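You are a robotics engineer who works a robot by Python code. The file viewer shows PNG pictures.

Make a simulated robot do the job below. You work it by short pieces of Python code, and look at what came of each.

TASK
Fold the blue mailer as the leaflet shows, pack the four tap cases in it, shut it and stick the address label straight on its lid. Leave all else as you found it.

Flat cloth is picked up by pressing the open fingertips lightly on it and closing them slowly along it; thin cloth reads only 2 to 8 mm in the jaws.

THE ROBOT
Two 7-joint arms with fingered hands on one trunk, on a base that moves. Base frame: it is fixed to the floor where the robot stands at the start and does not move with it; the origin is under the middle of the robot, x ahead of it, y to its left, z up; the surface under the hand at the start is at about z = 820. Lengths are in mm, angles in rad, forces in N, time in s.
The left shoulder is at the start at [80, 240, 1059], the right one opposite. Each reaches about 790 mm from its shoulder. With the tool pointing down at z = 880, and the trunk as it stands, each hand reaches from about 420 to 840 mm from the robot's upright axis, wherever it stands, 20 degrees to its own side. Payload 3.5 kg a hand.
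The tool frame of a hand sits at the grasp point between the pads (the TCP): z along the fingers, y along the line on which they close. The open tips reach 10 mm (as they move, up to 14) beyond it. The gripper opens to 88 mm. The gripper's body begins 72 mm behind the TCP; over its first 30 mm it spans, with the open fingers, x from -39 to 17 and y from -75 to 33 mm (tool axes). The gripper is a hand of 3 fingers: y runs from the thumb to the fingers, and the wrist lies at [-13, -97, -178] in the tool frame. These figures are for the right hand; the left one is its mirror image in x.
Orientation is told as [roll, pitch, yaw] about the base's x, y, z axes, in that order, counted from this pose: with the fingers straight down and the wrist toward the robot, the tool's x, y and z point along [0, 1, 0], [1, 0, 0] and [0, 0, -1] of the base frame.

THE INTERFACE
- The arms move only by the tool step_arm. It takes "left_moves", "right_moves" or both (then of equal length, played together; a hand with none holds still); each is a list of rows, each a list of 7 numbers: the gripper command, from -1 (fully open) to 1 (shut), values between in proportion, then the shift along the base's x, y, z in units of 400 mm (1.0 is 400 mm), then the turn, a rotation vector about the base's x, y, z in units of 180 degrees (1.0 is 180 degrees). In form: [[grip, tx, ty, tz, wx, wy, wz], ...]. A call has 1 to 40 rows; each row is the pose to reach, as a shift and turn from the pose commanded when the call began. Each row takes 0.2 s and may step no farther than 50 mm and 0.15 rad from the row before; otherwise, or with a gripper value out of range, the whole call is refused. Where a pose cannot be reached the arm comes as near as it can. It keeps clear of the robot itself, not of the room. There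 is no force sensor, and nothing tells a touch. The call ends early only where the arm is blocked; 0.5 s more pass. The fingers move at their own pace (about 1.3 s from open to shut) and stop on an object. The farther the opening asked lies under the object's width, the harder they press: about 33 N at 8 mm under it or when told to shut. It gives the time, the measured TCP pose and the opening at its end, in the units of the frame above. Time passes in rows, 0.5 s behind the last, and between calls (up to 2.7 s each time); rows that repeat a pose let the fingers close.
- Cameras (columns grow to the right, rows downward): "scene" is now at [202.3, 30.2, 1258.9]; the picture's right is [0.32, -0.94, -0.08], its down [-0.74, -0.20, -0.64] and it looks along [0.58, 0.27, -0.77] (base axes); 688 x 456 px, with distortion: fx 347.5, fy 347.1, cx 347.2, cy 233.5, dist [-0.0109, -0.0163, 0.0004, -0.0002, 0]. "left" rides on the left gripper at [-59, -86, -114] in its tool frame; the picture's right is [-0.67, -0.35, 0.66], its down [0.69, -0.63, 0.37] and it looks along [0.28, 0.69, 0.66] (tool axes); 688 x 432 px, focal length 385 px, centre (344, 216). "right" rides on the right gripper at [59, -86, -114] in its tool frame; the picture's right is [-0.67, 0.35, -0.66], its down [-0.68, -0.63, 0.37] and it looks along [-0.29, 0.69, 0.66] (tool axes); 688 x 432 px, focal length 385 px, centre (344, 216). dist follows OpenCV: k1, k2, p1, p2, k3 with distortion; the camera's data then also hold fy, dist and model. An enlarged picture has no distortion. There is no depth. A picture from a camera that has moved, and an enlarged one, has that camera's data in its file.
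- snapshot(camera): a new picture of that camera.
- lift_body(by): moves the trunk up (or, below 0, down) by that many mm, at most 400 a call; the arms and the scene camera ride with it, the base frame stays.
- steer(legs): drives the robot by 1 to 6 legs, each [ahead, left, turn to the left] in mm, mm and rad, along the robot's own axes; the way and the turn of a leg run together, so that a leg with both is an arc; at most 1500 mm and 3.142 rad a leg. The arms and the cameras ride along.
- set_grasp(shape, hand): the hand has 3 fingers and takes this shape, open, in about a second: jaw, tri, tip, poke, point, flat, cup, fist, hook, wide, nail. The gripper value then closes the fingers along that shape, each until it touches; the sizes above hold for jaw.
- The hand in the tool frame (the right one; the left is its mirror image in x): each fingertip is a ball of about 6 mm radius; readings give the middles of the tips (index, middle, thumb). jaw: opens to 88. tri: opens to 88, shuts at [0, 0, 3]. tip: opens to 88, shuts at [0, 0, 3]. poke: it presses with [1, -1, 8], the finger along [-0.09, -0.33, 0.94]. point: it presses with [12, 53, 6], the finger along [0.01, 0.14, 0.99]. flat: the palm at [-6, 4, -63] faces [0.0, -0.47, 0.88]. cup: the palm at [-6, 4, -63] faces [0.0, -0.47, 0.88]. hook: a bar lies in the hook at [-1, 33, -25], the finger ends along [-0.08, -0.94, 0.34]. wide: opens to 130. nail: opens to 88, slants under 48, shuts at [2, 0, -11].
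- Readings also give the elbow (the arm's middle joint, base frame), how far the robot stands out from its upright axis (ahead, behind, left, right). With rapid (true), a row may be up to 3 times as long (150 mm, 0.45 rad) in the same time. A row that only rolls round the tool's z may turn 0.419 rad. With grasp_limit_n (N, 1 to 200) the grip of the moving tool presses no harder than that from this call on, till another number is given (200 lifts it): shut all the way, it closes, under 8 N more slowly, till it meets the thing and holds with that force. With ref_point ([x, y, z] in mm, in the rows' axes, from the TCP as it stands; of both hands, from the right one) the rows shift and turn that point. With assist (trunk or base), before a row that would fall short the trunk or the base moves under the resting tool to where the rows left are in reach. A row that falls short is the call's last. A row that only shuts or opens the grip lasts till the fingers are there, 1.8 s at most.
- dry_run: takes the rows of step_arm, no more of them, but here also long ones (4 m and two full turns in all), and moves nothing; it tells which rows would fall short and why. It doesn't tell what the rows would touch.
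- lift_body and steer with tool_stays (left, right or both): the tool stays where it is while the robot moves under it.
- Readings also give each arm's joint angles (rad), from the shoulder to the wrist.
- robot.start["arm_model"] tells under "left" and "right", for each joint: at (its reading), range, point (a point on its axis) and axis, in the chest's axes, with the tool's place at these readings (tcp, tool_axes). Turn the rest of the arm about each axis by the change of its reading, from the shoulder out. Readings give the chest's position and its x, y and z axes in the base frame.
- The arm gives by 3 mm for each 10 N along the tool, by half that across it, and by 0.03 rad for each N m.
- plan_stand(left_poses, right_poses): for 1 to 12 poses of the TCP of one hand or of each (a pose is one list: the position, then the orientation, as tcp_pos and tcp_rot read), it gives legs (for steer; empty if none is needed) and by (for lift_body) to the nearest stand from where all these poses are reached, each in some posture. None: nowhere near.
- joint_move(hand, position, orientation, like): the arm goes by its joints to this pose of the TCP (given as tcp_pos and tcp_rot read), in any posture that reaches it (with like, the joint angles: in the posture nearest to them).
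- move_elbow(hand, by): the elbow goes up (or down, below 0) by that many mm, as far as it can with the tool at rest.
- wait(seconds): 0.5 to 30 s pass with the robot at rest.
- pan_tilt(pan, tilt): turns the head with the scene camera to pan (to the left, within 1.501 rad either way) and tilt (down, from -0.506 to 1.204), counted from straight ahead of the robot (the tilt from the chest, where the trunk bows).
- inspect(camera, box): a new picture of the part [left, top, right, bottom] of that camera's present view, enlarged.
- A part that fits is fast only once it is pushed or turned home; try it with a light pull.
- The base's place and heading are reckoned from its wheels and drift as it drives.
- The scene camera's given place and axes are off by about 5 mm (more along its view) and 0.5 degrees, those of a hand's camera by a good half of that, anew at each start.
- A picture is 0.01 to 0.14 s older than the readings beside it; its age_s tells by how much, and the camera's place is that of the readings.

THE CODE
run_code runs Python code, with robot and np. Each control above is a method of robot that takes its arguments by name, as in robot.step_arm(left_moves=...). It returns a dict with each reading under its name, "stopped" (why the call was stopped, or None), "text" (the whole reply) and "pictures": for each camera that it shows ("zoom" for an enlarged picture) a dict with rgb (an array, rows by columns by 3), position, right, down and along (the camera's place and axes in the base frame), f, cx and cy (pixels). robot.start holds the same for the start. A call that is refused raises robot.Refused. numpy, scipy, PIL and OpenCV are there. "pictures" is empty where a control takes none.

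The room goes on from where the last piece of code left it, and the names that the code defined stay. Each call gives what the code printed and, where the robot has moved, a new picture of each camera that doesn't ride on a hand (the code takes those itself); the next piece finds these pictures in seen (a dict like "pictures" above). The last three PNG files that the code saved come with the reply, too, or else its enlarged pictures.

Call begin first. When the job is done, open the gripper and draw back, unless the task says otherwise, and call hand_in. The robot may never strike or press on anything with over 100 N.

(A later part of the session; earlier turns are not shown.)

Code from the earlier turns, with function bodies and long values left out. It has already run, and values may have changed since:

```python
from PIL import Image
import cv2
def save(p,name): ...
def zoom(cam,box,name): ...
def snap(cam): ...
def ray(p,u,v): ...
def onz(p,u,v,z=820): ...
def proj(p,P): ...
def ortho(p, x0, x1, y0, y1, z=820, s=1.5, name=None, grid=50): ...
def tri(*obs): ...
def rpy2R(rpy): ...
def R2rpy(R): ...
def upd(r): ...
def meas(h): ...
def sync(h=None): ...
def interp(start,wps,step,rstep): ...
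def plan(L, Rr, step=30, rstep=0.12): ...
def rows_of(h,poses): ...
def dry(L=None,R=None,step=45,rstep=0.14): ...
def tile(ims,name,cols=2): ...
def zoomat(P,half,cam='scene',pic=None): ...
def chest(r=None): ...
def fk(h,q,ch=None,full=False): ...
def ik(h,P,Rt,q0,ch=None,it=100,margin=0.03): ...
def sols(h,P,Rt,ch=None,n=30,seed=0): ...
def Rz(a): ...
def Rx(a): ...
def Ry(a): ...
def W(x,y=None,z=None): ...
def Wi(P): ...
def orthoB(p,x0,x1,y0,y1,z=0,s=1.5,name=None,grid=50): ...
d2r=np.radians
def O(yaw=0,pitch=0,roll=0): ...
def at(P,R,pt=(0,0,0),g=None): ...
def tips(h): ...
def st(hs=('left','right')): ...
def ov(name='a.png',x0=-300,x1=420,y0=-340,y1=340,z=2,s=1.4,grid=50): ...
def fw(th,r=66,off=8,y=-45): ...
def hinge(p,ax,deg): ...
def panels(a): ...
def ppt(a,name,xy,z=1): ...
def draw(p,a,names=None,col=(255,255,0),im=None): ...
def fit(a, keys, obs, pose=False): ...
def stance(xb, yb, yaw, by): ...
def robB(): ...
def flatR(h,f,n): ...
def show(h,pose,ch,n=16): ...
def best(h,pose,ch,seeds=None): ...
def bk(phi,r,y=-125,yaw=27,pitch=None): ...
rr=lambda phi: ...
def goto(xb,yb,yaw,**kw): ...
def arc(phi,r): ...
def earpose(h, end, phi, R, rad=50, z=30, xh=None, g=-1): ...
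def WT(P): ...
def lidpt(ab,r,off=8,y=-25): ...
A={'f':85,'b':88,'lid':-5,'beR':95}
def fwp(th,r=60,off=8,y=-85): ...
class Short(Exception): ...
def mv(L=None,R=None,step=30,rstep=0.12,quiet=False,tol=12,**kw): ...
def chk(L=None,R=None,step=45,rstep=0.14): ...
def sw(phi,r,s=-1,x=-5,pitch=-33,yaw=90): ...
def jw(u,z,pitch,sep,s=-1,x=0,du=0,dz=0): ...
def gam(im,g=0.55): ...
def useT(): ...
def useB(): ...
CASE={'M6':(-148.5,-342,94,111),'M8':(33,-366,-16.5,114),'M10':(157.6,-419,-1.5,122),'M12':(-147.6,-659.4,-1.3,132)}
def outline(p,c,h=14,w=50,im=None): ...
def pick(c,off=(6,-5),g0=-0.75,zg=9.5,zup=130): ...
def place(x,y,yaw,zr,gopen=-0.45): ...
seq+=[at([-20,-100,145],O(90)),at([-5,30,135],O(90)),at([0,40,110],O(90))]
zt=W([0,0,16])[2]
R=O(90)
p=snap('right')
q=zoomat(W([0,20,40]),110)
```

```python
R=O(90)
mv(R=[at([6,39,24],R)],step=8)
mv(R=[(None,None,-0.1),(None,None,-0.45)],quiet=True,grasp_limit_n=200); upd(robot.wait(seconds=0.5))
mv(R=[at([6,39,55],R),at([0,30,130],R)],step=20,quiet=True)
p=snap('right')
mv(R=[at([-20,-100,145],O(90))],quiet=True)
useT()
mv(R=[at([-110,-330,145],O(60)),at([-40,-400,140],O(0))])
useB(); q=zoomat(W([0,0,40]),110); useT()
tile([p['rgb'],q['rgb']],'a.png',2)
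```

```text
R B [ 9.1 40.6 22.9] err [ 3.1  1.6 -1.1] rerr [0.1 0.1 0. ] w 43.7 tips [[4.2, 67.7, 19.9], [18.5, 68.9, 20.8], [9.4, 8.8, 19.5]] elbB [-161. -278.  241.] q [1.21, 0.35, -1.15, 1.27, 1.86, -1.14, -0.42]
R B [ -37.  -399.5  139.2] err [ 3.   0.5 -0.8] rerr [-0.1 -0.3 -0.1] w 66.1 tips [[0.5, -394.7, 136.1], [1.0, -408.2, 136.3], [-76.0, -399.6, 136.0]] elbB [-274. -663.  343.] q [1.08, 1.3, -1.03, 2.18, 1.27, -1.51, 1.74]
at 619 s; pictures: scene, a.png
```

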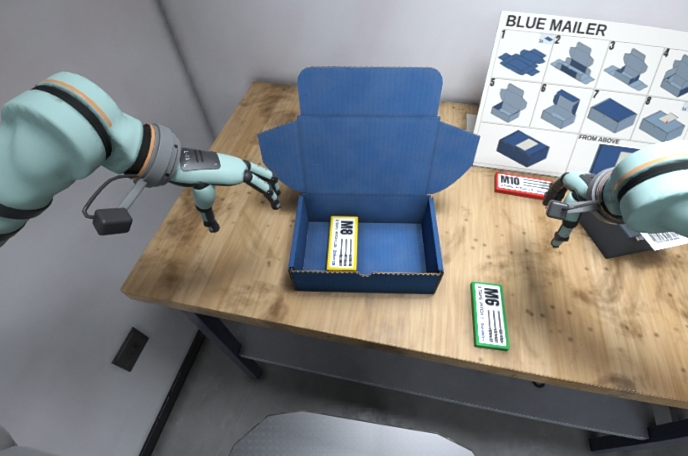

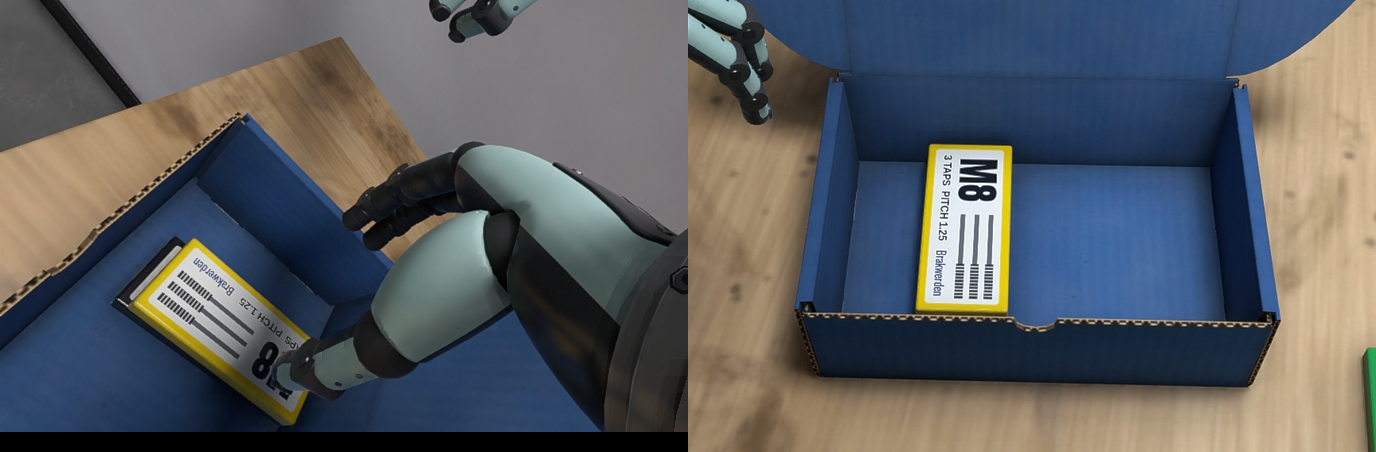

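```python
upd(robot.pan_tilt(pan=-0.1,tilt=0.75))
c=CASE['M10']; R=O(0)
seq=[at([100,-416,100],R,g=-0.45),at([126,-416,40],R,g=-0.45)]
chk(R=seq+[at([126,-416,17],R)])
mv(R=seq)
p=snap('right'); q=zoomat(W([c[0],c[1],20]),90)
tile([outline(p,c),outline(q,c)],'a.png',2)
```

```text
R B [ 128.  -414.9   38.3] err [ 2.   1.1 -1.7] rerr [-0.1 -0.   0. ] w 66.1 tips [[165.5, -410.0, 35.0], [166.0, -423.5, 35.2], [89.0, -415.0, 35.3]] elbB [-210. -575.  276.] q [1.1, 0.88, -1.08, 1.26, 1.14, -1.07, 1.14]
at 622 s; pictures: scene, a.png
```

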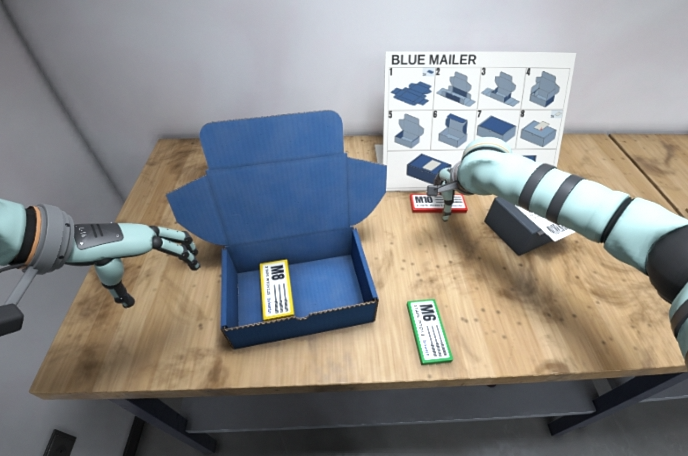

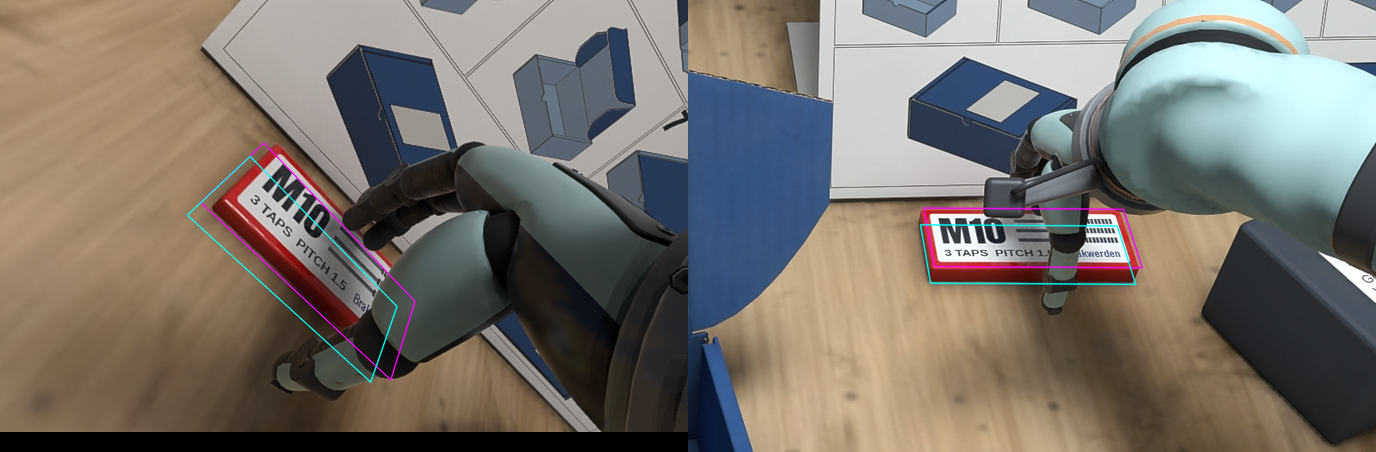

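```python
R=O(0)
for z in (26,23,21,19):
    mv(R=[at([127,-418,z],R)],step=8)
mv(R=[at([107,-418,19],R)],step=5)
p=snap('right'); q=zoomat(W([c[0],c[1],20]),90)
tile([outline(p,c),outline(q,c)],'a.png',2)
```

```text
R B [ 128.7 -416.    25.2] err [ 1.7  2.  -0.8] rerr [0. 0. 0.] w 66.1 tips [[166.2, -411.1, 21.9], [166.7, -424.6, 22.1], [89.7, -416.2, 22.2]] elbB [-212. -570.  268.] q [1.09, 0.86, -1.09, 1.24, 1.11, -1.03, 1.13]
R B [ 128.9 -416.4   23. ] err [1.9 1.6 0. ] rerr [-0.1 -0.1  0. ] w 66.1 tips [[166.4, -411.5, 19.8], [166.9, -425.0, 20.0], [89.9, -416.5, 19.9]] elbB [-216. -572.  266.] q [1.08, 0.86, -1.09, 1.23, 1.1, -1.03, 1.12]
R B [ 129.8 -416.5   20.9] err [ 2.8  1.5 -0.1] rerr [-0.1 -0.1  0. ] w 66.1 tips [[167.3, -411.6, 17.7], [167.8, -425.1, 17.9], [90.8, -416.6, 17.8]] elbB [-214. -570.  266.] q [1.08, 0.85, -1.09, 1.22, 1.1, -1.02, 1.12]
R B [ 129.8 -416.7   20.4] err [2.8 1.3 1.4] rerr [ 0.  -0.2  0. ] w 66.0 tips [[167.4, -411.8, 17.3], [167.9, -425.3, 17.5], [90.9, -416.8, 17.2]] elbB [-214. -570.  266.] q [1.08, 0.85, -1.09, 1.22, 1.1, -1.02, 1.12]
R B [ 109.7 -417.    20.9] err [2.7 1.  1.9] rerr [-0.1 -0.6 -0.1] w 66.0 tips [[147.2, -412.2, 18.0], [147.7, -425.7, 18.2], [70.7, -417.1, 17.5]] elbB [-223. -586.  265.] q [1.04, 0.9, -1.08, 1.35, 1.06, -1.05, 1.21]
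at 625 s; pictures: scene, a.png
```

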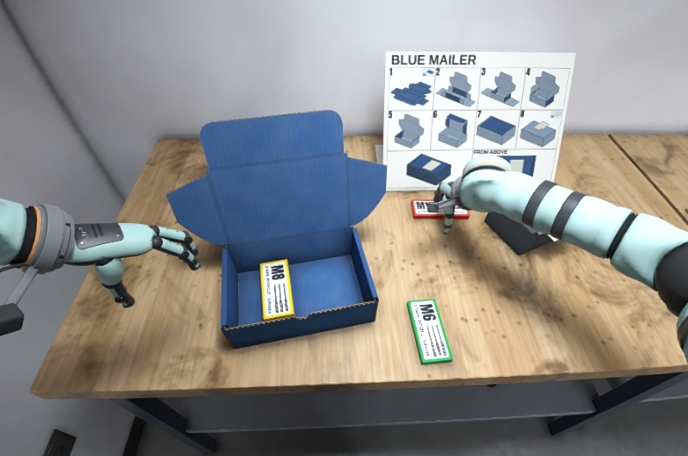

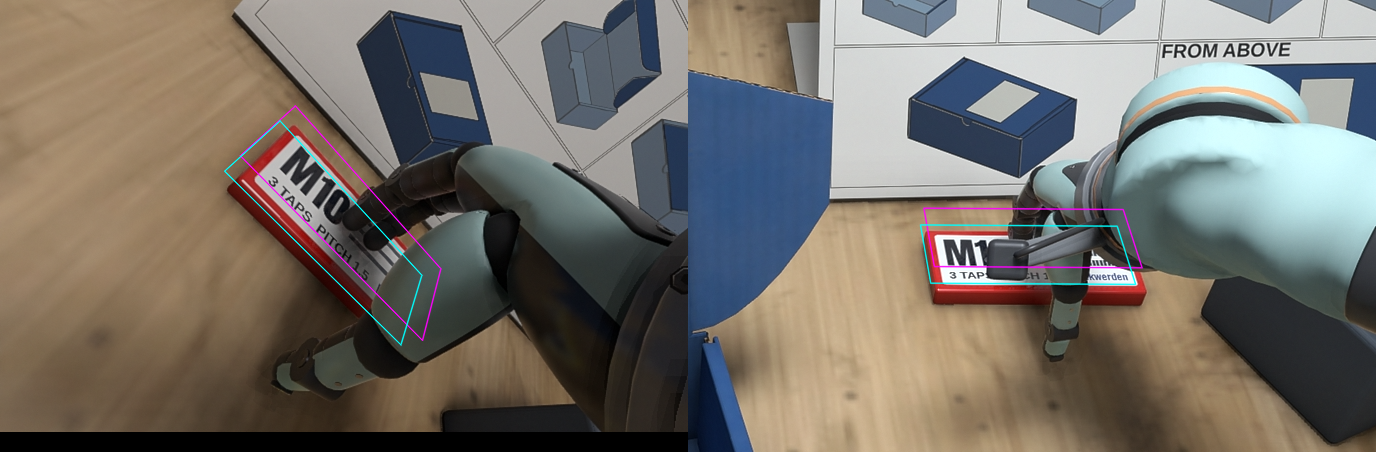

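```python
R=O(0)
mv(R=[at([75,-398,19],R)],step=6)
mv(R=[at([75,-398,45],R,g=-0.45)],step=10,quiet=True)
CASE['M10']=(157.6-52,-419+20,-1.5,122); c=CASE['M10']
mv(R=[at([c[0]+6,c[1]+1,50],O(c[2]),g=-0.75)],step=15)
p=snap('right'); q=zoomat(W([c[0],c[1],20]),90)
tile([outline(p,c),outline(q,c)],'a.png',2)
```

```text
R B [  78.  -396.4   20.7] err [3.  1.6 1.7] rerr [-0.1 -0.6 -0.1] w 66.2 tips [[115.6, -391.6, 17.8], [116.1, -405.1, 18.0], [39.1, -396.4, 17.3]] elbB [-233. -595.  260.] q [1.0, 0.93, -1.08, 1.52, 1.0, -1.16, 1.37]
R B [ 113.6 -396.3   48.9] err [ 2.   1.7 -1.1] rerr [-0.1 -0.1  0.2] w 78.5 tips [[159.0, -392.0, 45.3], [158.4, -406.4, 45.1], [68.0, -394.9, 45.1]] elbB [-216. -579.  270.] q [1.09, 0.89, -1.05, 1.38, 1.1, -1.18, 1.27]
at 629 s; pictures: scene, a.png
```

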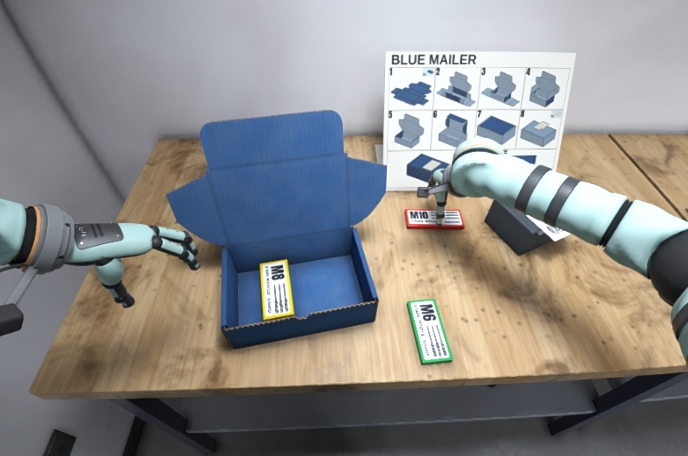

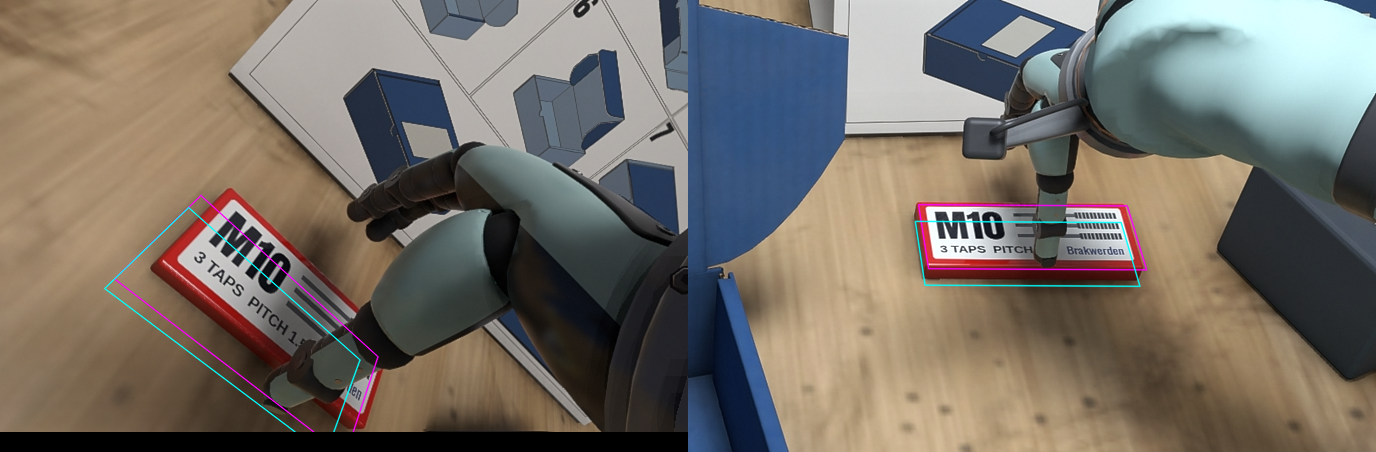

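```python
pick(CASE['M10'],off=(9,0),zg=8.5)
p1=snap('right')
seq=[at([-60,-380,140],O(0)),at([-110,-330,145],O(60))]
useB()
seq+=[at([-20,-100,145],O(90)),at([-5,-40,135],O(90)),at([0,-38,110],O(90))]
chk(R=seq)
mv(R=seq,step=30)
upd(robot.pan_tilt(pan=0.15,tilt=0.85))
p=snap('right'); q=zoomat(W([0,0,60]),130)
tile([p['rgb'],q['rgb']],'a.png',2)
```

```text
R B [ 117.3 -397.8    8.7] err [2.7 1.2 0.2] rerr [-0.1 -0.1  0.2] w 78.1 tips [[162.0, -392.9, 4.3], [161.7, -407.5, 6.3], [71.7, -396.4, 4.8]] elbB [-212. -564.  258.] q [1.06, 0.83, -1.1, 1.28, 1.03, -1.06, 1.25]
R B [ 117.2 -397.4    8.8] err [2.6 1.6 0.3] rerr [-0.1 -0.2  0.2] w 44.6 tips [[145.5, -393.5, 5.5], [145.8, -406.7, 6.4], [85.2, -396.4, 5.8]] elbB [-215. -565.  257.] q [1.06, 0.83, -1.1, 1.27, 1.03, -1.06, 1.25]
R B [ 116.6 -397.8  129.6] err [ 2.   1.2 -0.4] rerr [-0.  -0.2  0.2] w 44.7 tips [[144.9, -393.9, 126.3], [145.2, -407.1, 127.2], [84.6, -396.8, 126.6]] elbB [-207. -586.  313.] q [1.2, 0.97, -1.01, 1.46, 1.28, -1.34, 1.28]
R B [  1.8 -38.5 109.1] err [ 1.8 -0.5 -0.9] rerr [ 0.3 -0.3 -0.2] w 44.7 tips [[-2.5, -10.3, 105.8], [11.0, -9.9, 106.3], [1.4, -70.5, 106.0]] elbB [-171. -355.  287.] q [1.26, 0.65, -1.08, 1.56, 2.03, -1.27, -0.33]
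at 641 s; pictures: scene, a.png
```

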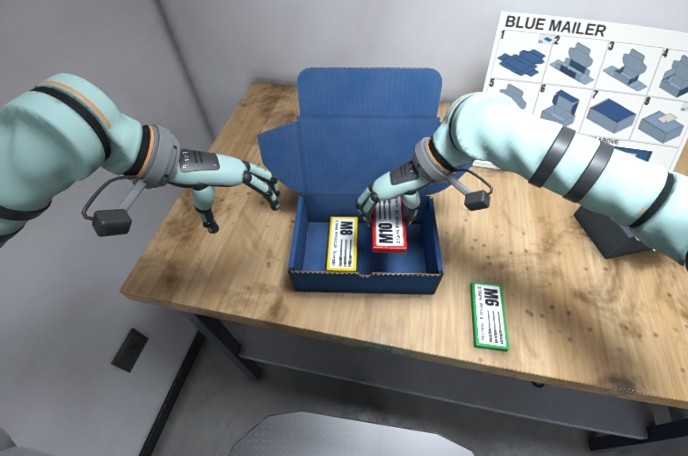

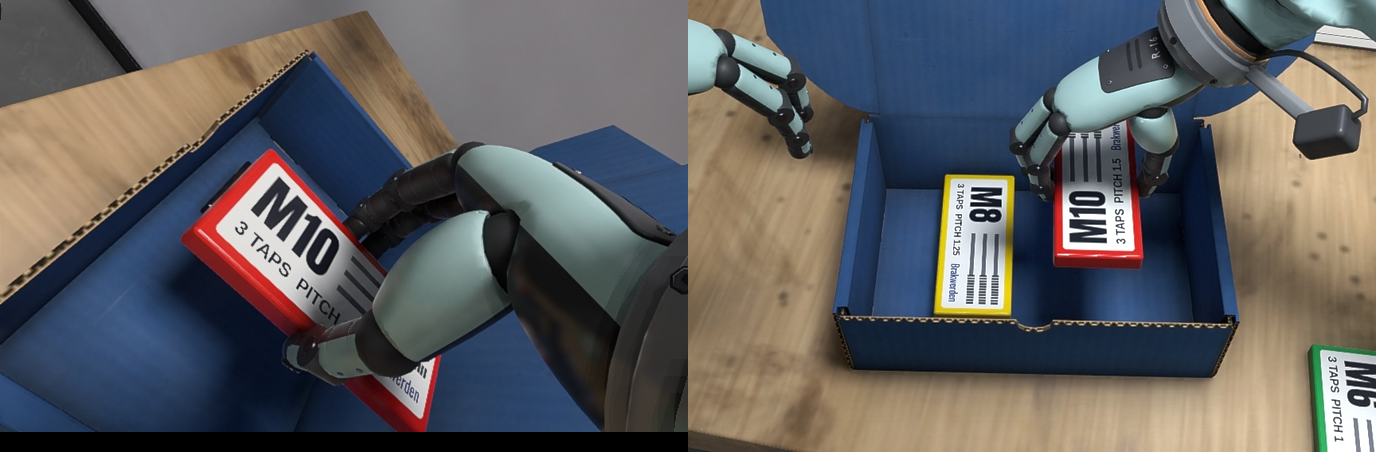

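```python
zt=W([0,0,114])[2]
for uv in [(1054-688,255),(1142-688,256)]:
    print(Wi(onz(q,uv[0],uv[1],zt)).round(1))
for uv in [(273,149),(192,230)]:
    print('hc',Wi(onz(p,uv[0],uv[1],zt)).round(1))
R=O(90)
mv(R=[at([3,-35,100],R),at([3,-35,50],R)],step=12)
mv(R=[at([3,-35,25],R),at([3,-35,16],R)],step=8)
p=snap('right'); q=zoomat(W([0,-20,40]),110)
tile([p['rgb'],q['rgb']],'a.png',2)
```

```text
[-55.9 -10.7 114. ]
[-55.5 -61.  114. ]
hc [-48.2  -8.6 114. ]
hc [-49.4 -59.4 114. ]
R B [  4.4 -34.7  48.3] err [ 1.4  0.3 -1.7] rerr [ 0.3 -0.3 -0.2] w 44.7 tips [[0.0, -6.5, 45.0], [13.5, -6.1, 45.5], [3.9, -66.7, 45.2]] elbB [-181. -345.  251.] q [1.16, 0.58, -1.1, 1.46, 1.94, -1.21, -0.44]
R B [  5.  -35.6  15.2] err [ 2.  -0.6 -0.8] rerr [ 0.1 -0.2 -0.1] w 44.6 tips [[0.6, -7.3, 11.8], [14.1, -7.0, 12.3], [4.7, -67.5, 12.2]] elbB [-181. -341.  234.] q [1.12, 0.54, -1.13, 1.4, 1.92, -1.16, -0.51]
at 644 s; pictures: scene, a.png
```

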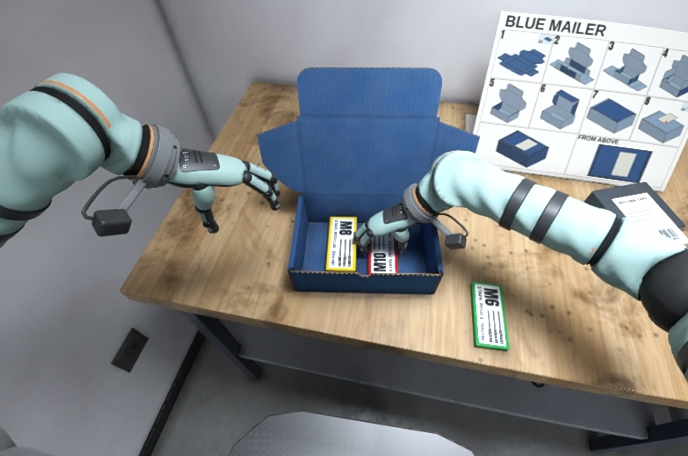

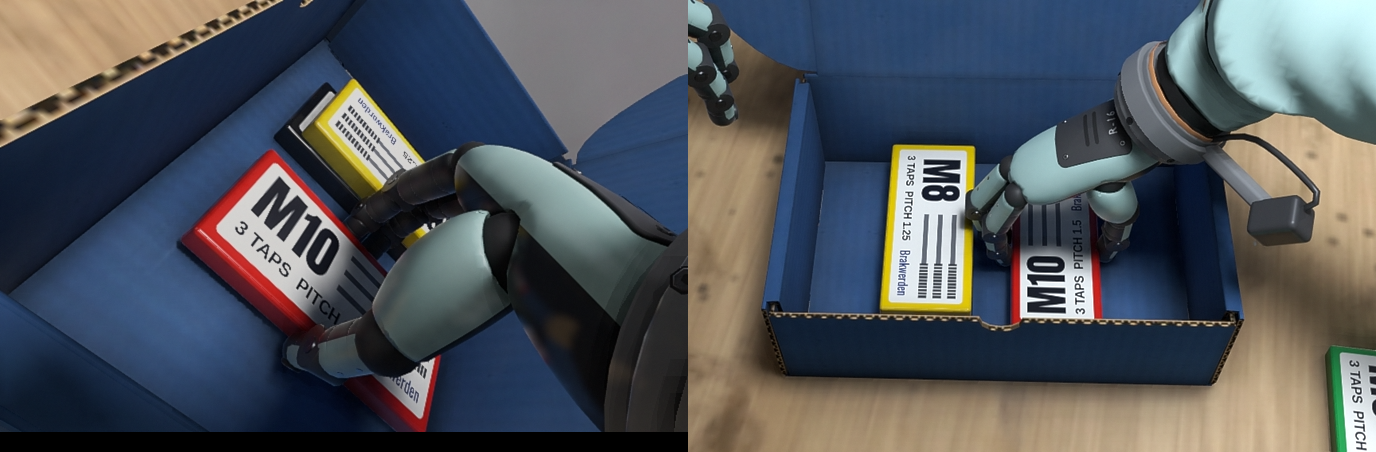

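```python
R=O(90)
mv(R=[at([3,-36,11.5],R)],step=8)
mv(R=[(None,None,-0.05),(None,None,-0.27)],quiet=True,grasp_limit_n=200); upd(robot.wait(seconds=0.5)); st(['right'])
mv(R=[at([3,-36,45],R),at([-3,-38,130],R)],step=20,quiet=True)
p0=snap('right')
mv(R=[at([-30,-120,145],O(90))],quiet=True)
useT(); c=CASE['M6']
seq=[at([c[0]+6,c[1]-1,130],O(c[2]),g=-0.75),at([c[0]+6,c[1]-1,50],O(c[2]),g=-0.75)]
chk(R=seq+[at([c[0]+6,c[1]-1,8],O(c[2]),g=-0.75)])
mv(R=seq)
p=snap('right'); q=zoomat(W([c[0],c[1]+40,20]),130)
tile([p0['rgb'],outline(p,c),outline(q,c)],'a.png',2)
```

```text
R B [  5.  -35.4  11.4] err [ 2.   0.6 -0.1] rerr [ 0.2 -0.2 -0.2] w 44.6 tips [[0.6, -7.2, 8.1], [14.1, -6.8, 8.5], [4.6, -67.4, 8.4]] elbB [-179. -340.  232.] q [1.12, 0.54, -1.13, 1.39, 1.92, -1.15, -0.52]
R B [  5.2 -35.4  11.3] err [ 2.2  0.6 -0.2] rerr [-0.  -0.2 -0.1] w 48.4 tips [[0.5, -6.0, 6.7], [13.8, -6.2, 7.3], [5.2, -66.7, 7.9]] elbB [-182. -336.  234.] q [1.12, 0.54, -1.13, 1.38, 1.92, -1.16, -0.52]
R B [-139.8 -342.2   49. ] err [ 2.7  0.8 -1. ] rerr [ 0.2 -0.2  0.1] w 78.7 tips [[-148.9, -298.5, 45.7], [-133.8, -296.8, 45.4], [-137.0, -387.6, 45.7]] elbB [-292. -665.  284.] q [0.82, 1.21, -0.98, 2.02, 1.98, -1.06, -0.52]
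at 652 s; pictures: scene, a.png
```

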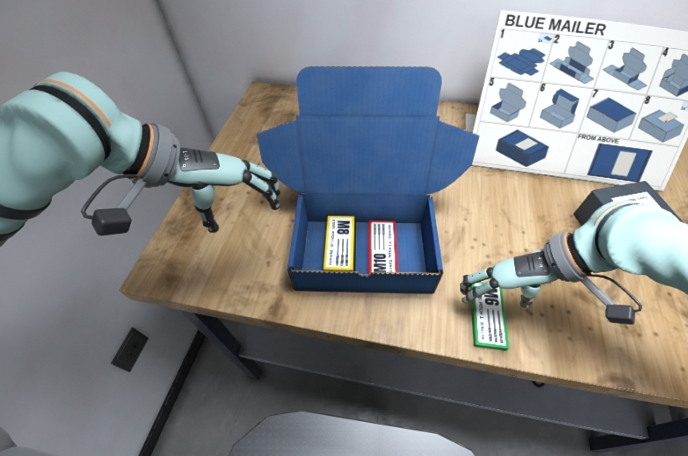

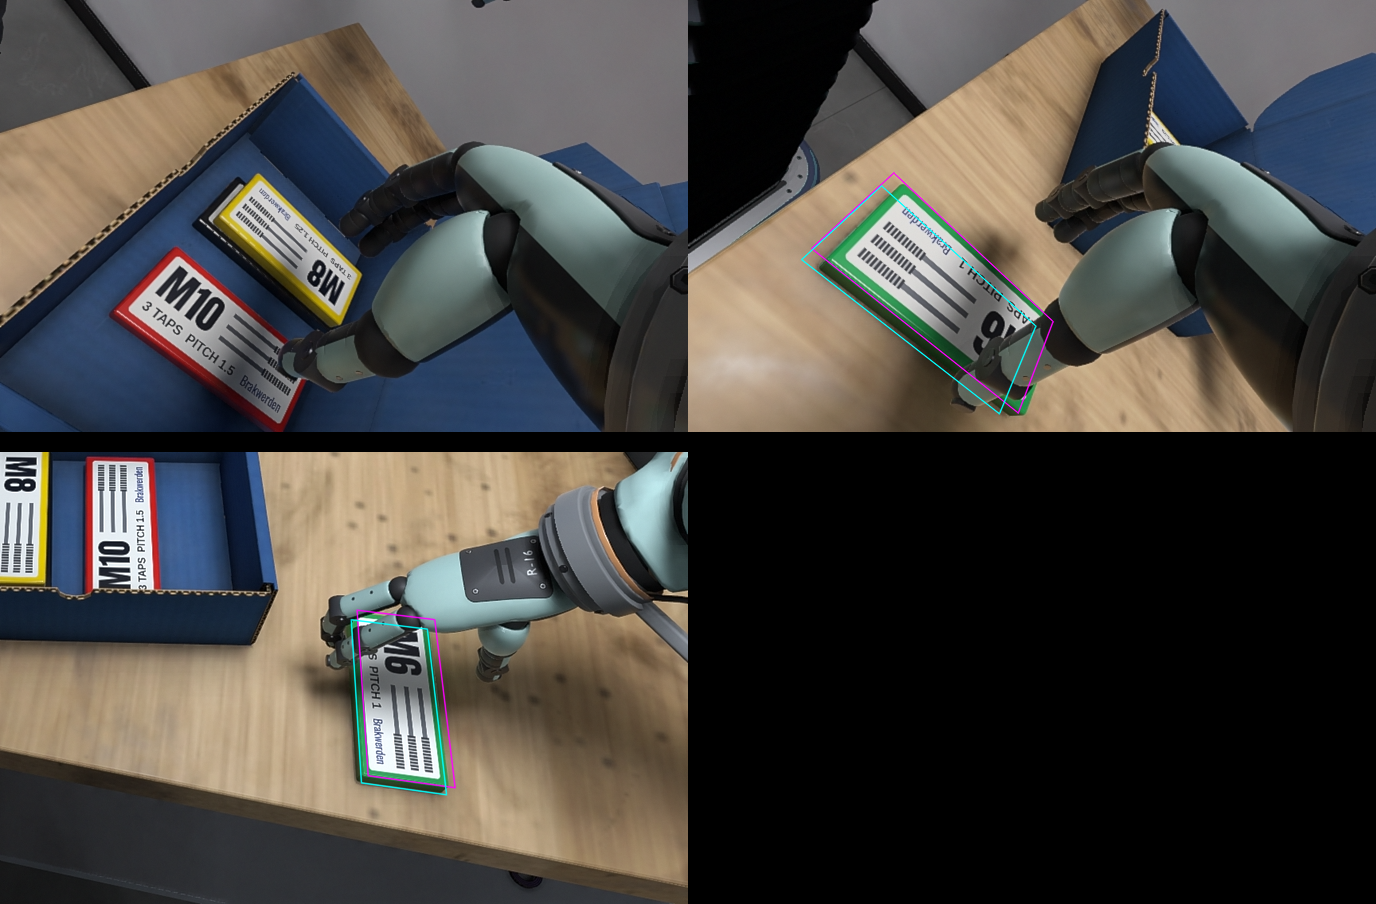

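```python
pick(CASE['M6'],off=(7,-1),zg=8.5,zup=135)
useB()
seq=[at([-20,-100,140],O(90)),at([-5,-40,135],O(90)),at([2,-36,110],O(90))]
chk(R=seq)
mv(R=seq,step=30)
p=snap('right'); q=zoomat(W([0,0,60]),130)
tile([p['rgb'],q['rgb']],'a.png',2)
```

```text
R B [-138.8 -342.1    8.2] err [ 2.7  0.9 -0.3] rerr [ 0.2 -0.   0.1] w 78.5 tips [[-148.0, -298.3, 5.0], [-132.9, -296.6, 4.6], [-136.1, -387.4, 4.8]] elbB [-299. -655.  260.] q [0.76, 1.14, -1.0, 1.94, 1.92, -1.02, -0.59]
R B [-138.8 -342.4    7.9] err [ 2.7  0.6 -0.6] rerr [ 0.2 -0.2  0.1] w 44.0 tips [[-145.1, -314.4, 5.2], [-131.6, -313.9, 4.7], [-135.8, -373.1, 3.8]] elbB [-299. -655.  260.] q [0.76, 1.14, -1.0, 1.94, 1.92, -1.02, -0.59]
R B [-140.4 -340.8  134.5] err [ 1.1  2.2 -0.5] rerr [ 0.1 -0.2  0.1] w 44.0 tips [[-146.7, -312.9, 131.7], [-133.2, -312.4, 131.3], [-137.4, -371.6, 130.5]] elbB [-289. -668.  331.] q [0.96, 1.32, -0.91, 2.11, 2.17, -1.17, -0.4]
R B [  4.4 -32.7 109.6] err [ 2.4  3.3 -0.4] rerr [-0.1 -0.2 -0.2] w 43.6 tips [[-1.7, -4.1, 105.8], [13.7, -4.9, 106.3], [4.6, -63.2, 108.0]] elbB [-170. -355.  288.] q [1.27, 0.64, -1.08, 1.54, 2.04, -1.28, -0.32]
at 659 s; pictures: scene, a.png
```

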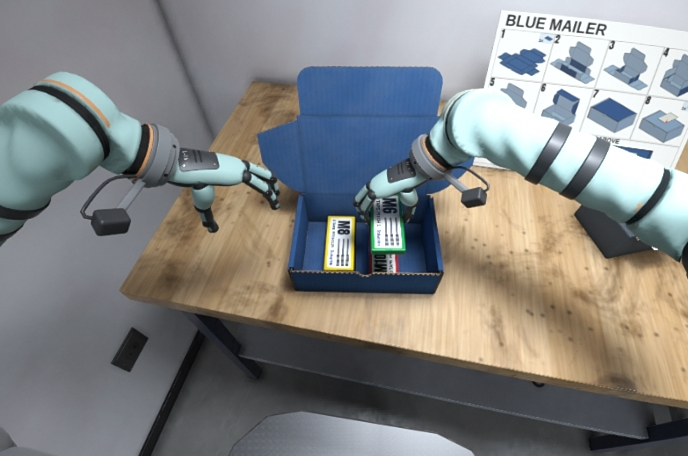

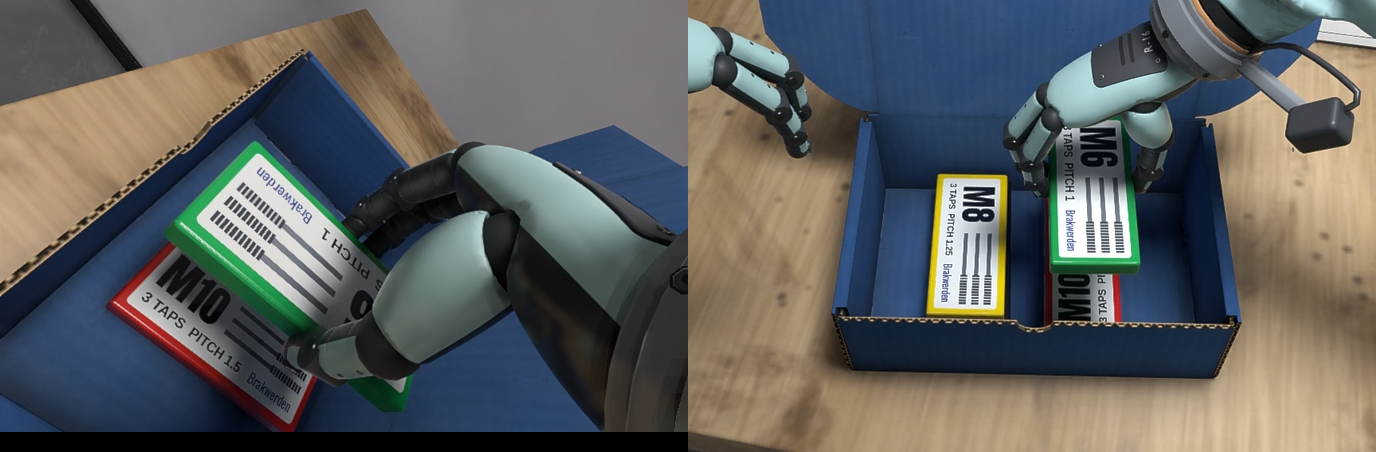

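```python
zt=W([0,0,114])[2]
a=[Wi(onz(q,uv[0],uv[1],zt)).round(1) for uv in [(1050-688,260),(1139-688,261)]]; print(a)
zt=W([0,0,15])[2]
print([Wi(onz(q,uv[0],uv[1],zt)).round(1) for uv in [(1045-688,318),(1121-688,319)]])
R=O(90)
dx=-46-a[0][0]
X=2+dx-1; print(X)
mv(R=[at([X,-37,100],R),at([X,-37,50],R)],step=12)
mv(R=[at([X,-37,35],R),at([X,-37,28],R)],step=8)
p=snap('right'); q=zoomat(W([0,-20,40]),110)
tile([p['rgb'],q['rgb']],'a.png',2)
```

```text
[array([-59.3,  -8.1, 114. ]), array([-58.9, -58.4, 114. ])]
[array([-42.,  -9.,  15.]), array([-41.6, -59.5,  15. ])]
14.299999999999997
R B [ 16.9 -36.1  48.5] err [ 2.6  0.9 -1.5] rerr [-0.1 -0.1 -0.2] w 43.6 tips [[10.8, -7.4, 44.8], [26.2, -8.2, 45.2], [17.1, -66.6, 46.9]] elbB [-173. -341.  250.] q [1.18, 0.56, -1.09, 1.4, 1.97, -1.23, -0.46]
R B [ 16.8 -37.2  27.2] err [ 2.5 -0.2 -0.8] rerr [-0.1 -0.2 -0.2] w 43.6 tips [[10.8, -8.6, 23.4], [26.1, -9.3, 23.9], [17.0, -67.7, 25.6]] elbB [-180. -333.  237.] q [1.14, 0.53, -1.1, 1.36, 1.94, -1.21, -0.51]
at 662 s; pictures: scene, a.png
```

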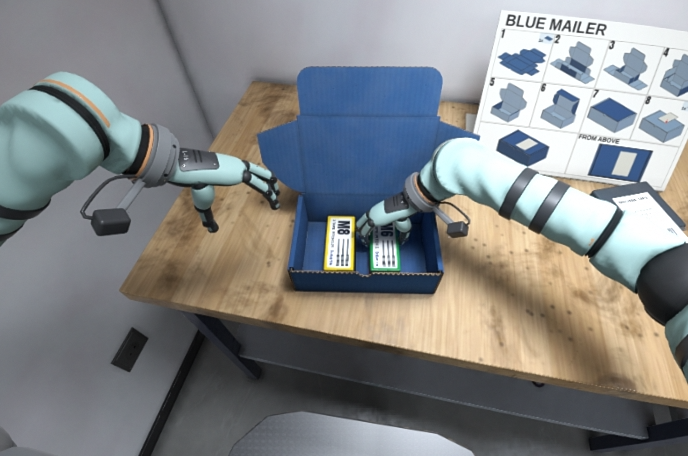

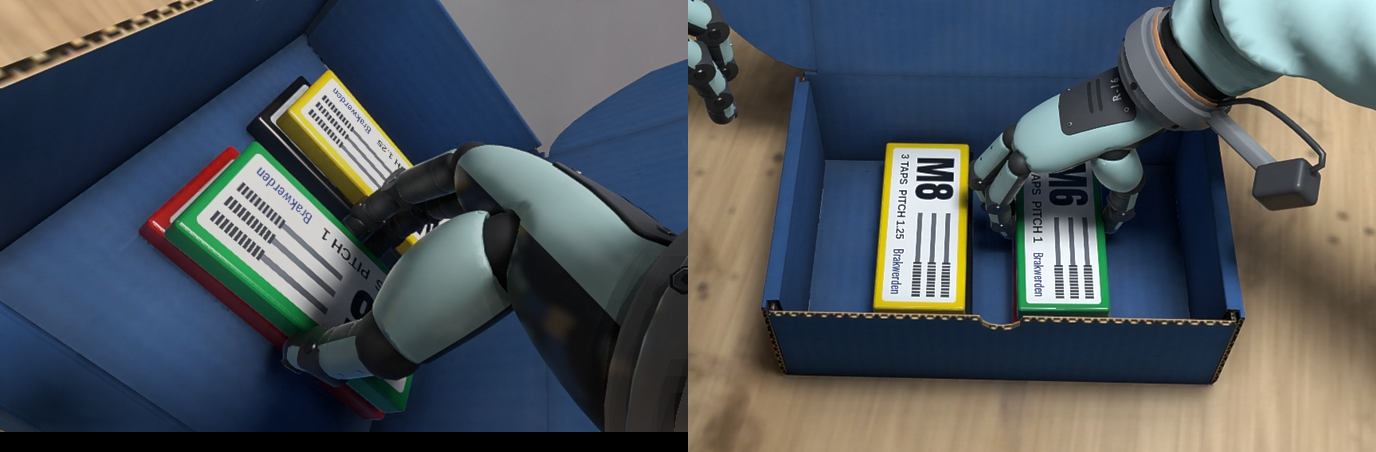

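```python
R=O(90)
mv(R=[at([X,-35,26],R),at([X,-35,24],R)],step=8)
mv(R=[(None,None,-0.05),(None,None,-0.35)],quiet=True,grasp_limit_n=200); upd(robot.wait(seconds=0.8)); st(['right'])
mv(R=[at([X,-35,55],R),at([0,-38,130],R)],step=20,quiet=True)
p0=snap('right')
mv(R=[at([-60,-200,170],O(70))],quiet=True)
q=zoomat(W([0,0,60]),130)
tile([p0['rgb'],q['rgb']],'a.png',2)
print(A)
```

```text
R B [ 16.6 -33.4  24.6] err [2.3 1.6 0.6] rerr [-0.  -0.2 -0.2] w 43.6 tips [[10.5, -4.8, 20.9], [25.9, -5.6, 21.3], [16.8, -63.9, 23.0]] elbB [-179. -333.  235.] q [1.14, 0.52, -1.1, 1.35, 1.94, -1.2, -0.52]
R B [ 16.8 -33.8  24.1] err [2.5 1.2 0.1] rerr [-0.1 -0.2 -0.2] w 59.6 tips [[10.4, 1.2, 20.9], [26.1, 1.6, 21.3], [17.2, -70.6, 20.6]] elbB [-179. -333.  235.] q [1.14, 0.52, -1.1, 1.35, 1.94, -1.2, -0.52]
{'f': 87.1, 'b': 87.7, 'lid': -10, 'beR': 90, 'feR': 90, 'feL': 90, 'beL': 90, 'sR': 90, 'iR': 180, 'sL': 90, 'iL': 180}
at 668 s; pictures: scene, a.png
```

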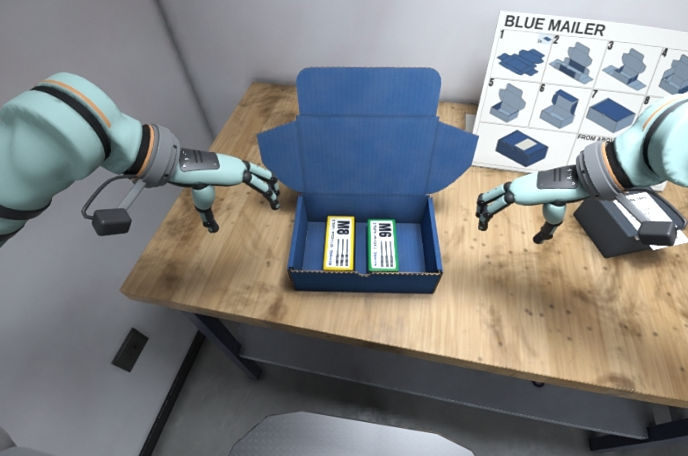

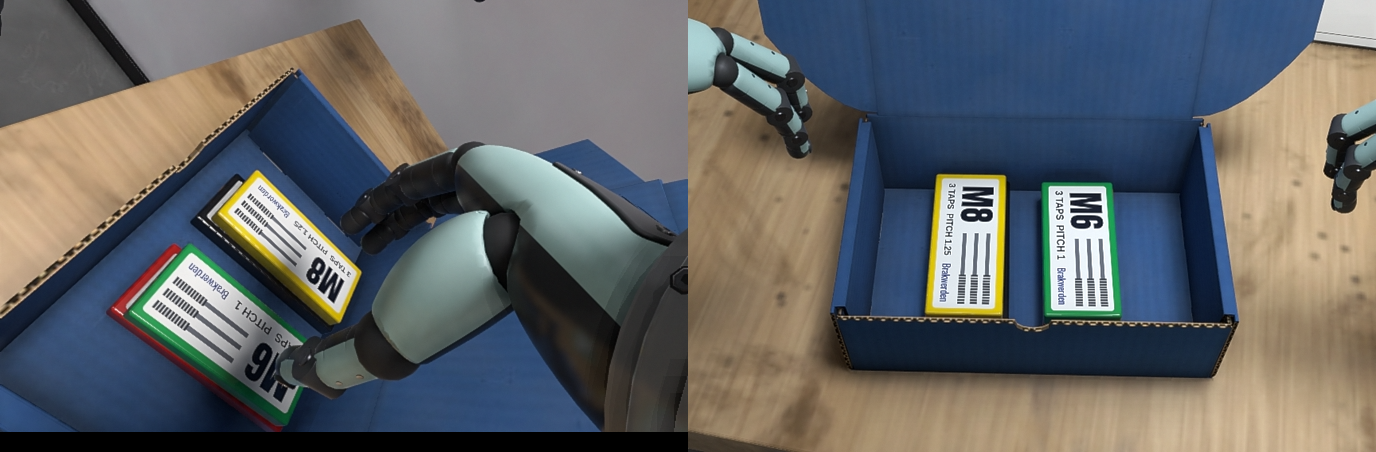

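```python
q=zoomat(W([60,0,150]),175)
im=draw(q,A,['f','b','lid','tuck','wL','wR','sL','sR'])
Image.fromarray(np.hstack([cv2.resize(im,None,fx=2,fy=2)])).save('a.png')
Image.fromarray(cv2.resize(np.array(q['rgb']),None,fx=2,fy=2)).save('b.png')
print(robB())
```

```text
[-466.9   13.8   -6.6]
at 668 s; pictures: a.png, b.png
```

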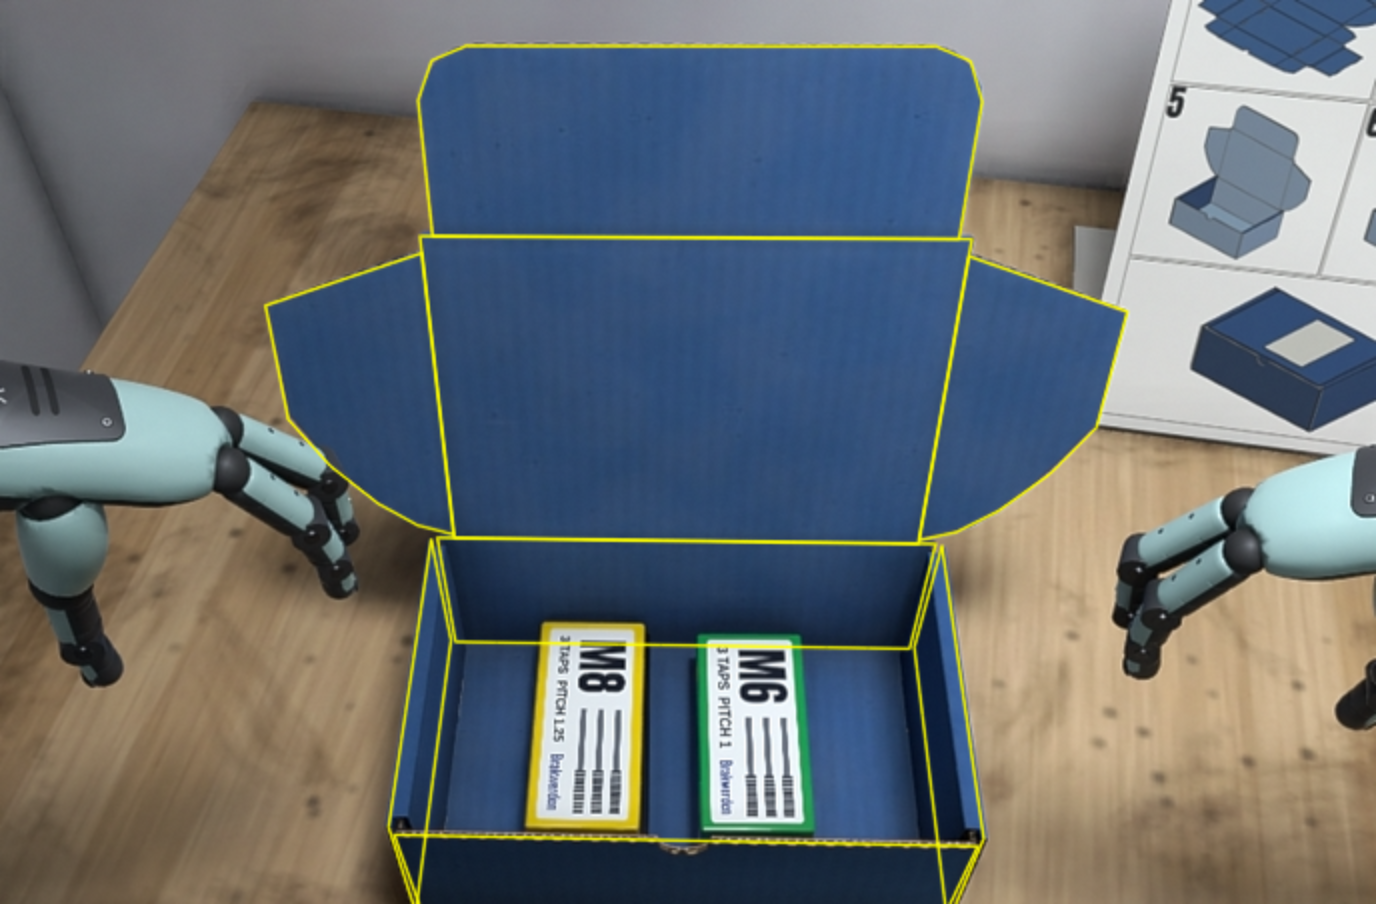

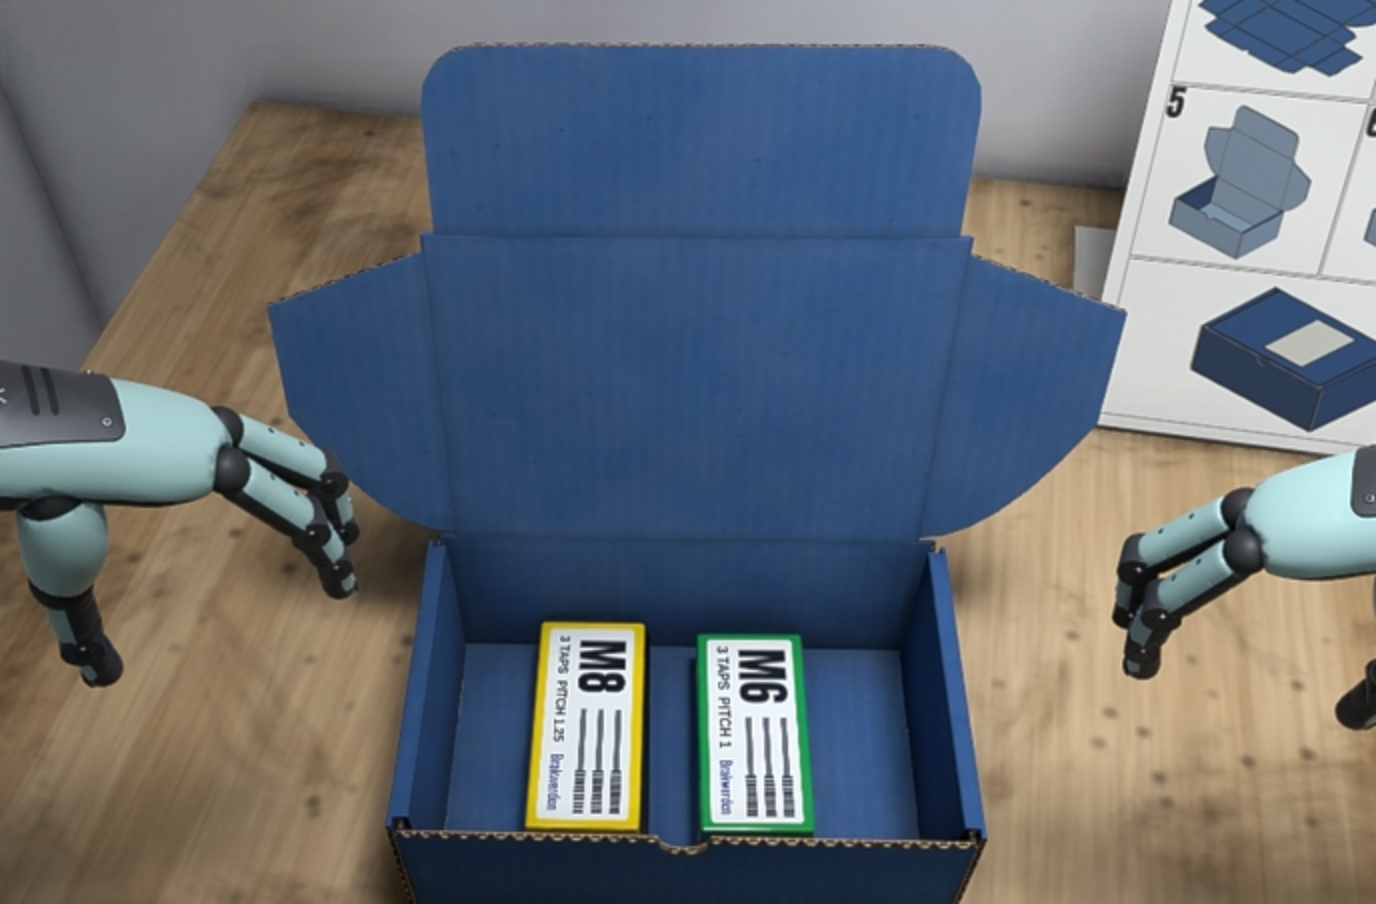

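```python
upd(robot.pan_tilt(pan=-0.35,tilt=0.5))
p=snap('scene')
useT(); z1=zoomat(W([230,-440,130]),75); z2=zoomat(W([215,-520,70]),60); useB()
Image.fromarray(np.hstack([z1['rgb'],z2['rgb']])).save('a.png')
HX,HZ=79.0,78.0
def lidpt(phi,s,n=0,y=0):
    f=d2r(phi); return np.array([HX+s*np.cos(f)-n*np.sin(f),y,HZ+s*np.sin(f)+n*np.cos(f)])
def tuckpt(phi,tau,l,m=0,y=0):
    t=d2r(phi+tau); return lidpt(phi,147,0,y)+np.array([l*np.cos(t)-m*np.sin(t),0,l*np.sin(t)+m*np.cos(t)])
def Ot(pitch,skew=0): # skew about tool y
    return O(0,pitch)@Ry(d2r(skew))
print(ppt(A,'lid',(153,0)),ppt(A,'lid',(300,0)),lidpt(77.7,147))
for by in (100,200):
  for xb in (-467,-420):
    ch=stance(xb,14,-6.6,by)
    for h,y,sk in (('left',20,0),('left',20,-25),('left',20,25),('right',-20,0)):
        o=[]
        for phi,tau,pit in ((78,0,0),(74,40,-35),(68,75,-65),(62,105,-90)):
            b=best(h,at(tuckpt(phi,tau,56,0,y),Ot(pit,sk),(0,0,3)),ch); o.append(round(b[0],2))
        print(by,xb,h,sk,o)
```

```text
[79.1  0.  77.9] [110.4   0.  221.6] [110.3   0.  221.6]
100 -467 left 0 [np.float64(0.92), np.float64(0.49), np.float64(0.51), np.float64(0.73)]
100 -467 left -25 [np.float64(0.8), np.float64(0.39), np.float64(0.45), np.float64(0.54)]
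100 -467 left 25 [np.float64(0.57), np.float64(0.22), np.float64(0.55), np.float64(0.4)]
100 -467 right 0 [np.float64(0.86), np.float64(0.66), np.float64(0.64), np.float64(0.7)]
100 -420 left 0 [np.float64(0.75), np.float64(0.34), np.float64(0.37), np.float64(0.68)]
100 -420 left -25 [np.float64(0.6), np.float64(0.23), np.float64(0.29), np.float64(0.6)]
100 -420 left 25 [np.float64(0.45), np.float64(0.06), np.float64(0.55), np.float64(0.28)]
100 -420 right 0 [np.float64(0.93), np.float64(0.48), np.float64(0.48), np.float64(0.76)]
200 -467 left 0 [np.float64(0.99), np.float64(0.74), np.float64(0.83), np.float64(0.34)]
200 -467 left -25 [np.float64(1.01), np.float64(0.68), np.float64(0.77), np.float64(0.55)]
200 -467 left 25 [np.float64(0.74), np.float64(0.6), np.float64(0.61), np.float64(0.22)]
200 -467 right 0 [np.float64(0.73), np.float64(0.85), np.float64(0.67), np.float64(0.2)]
200 -420 left 0 [np.float64(0.92), np.float64(0.58), np.float64(0.74), np.float64(0.43)]
200 -420 left -25 [np.float64(0.78), np.float64(0.51), np.float64(0.69), np.float64(0.5)]
200 -420 left 25 [np.float64(0.73), np.float64(0.58), np.float64(0.41), np.float64(0.3)]
200 -420 right 0 [np.float64(0.83), np.float64(0.71), np.float64(0.73), np.float64(0.35)]
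at 669 s; pictures: scene, a.png
```

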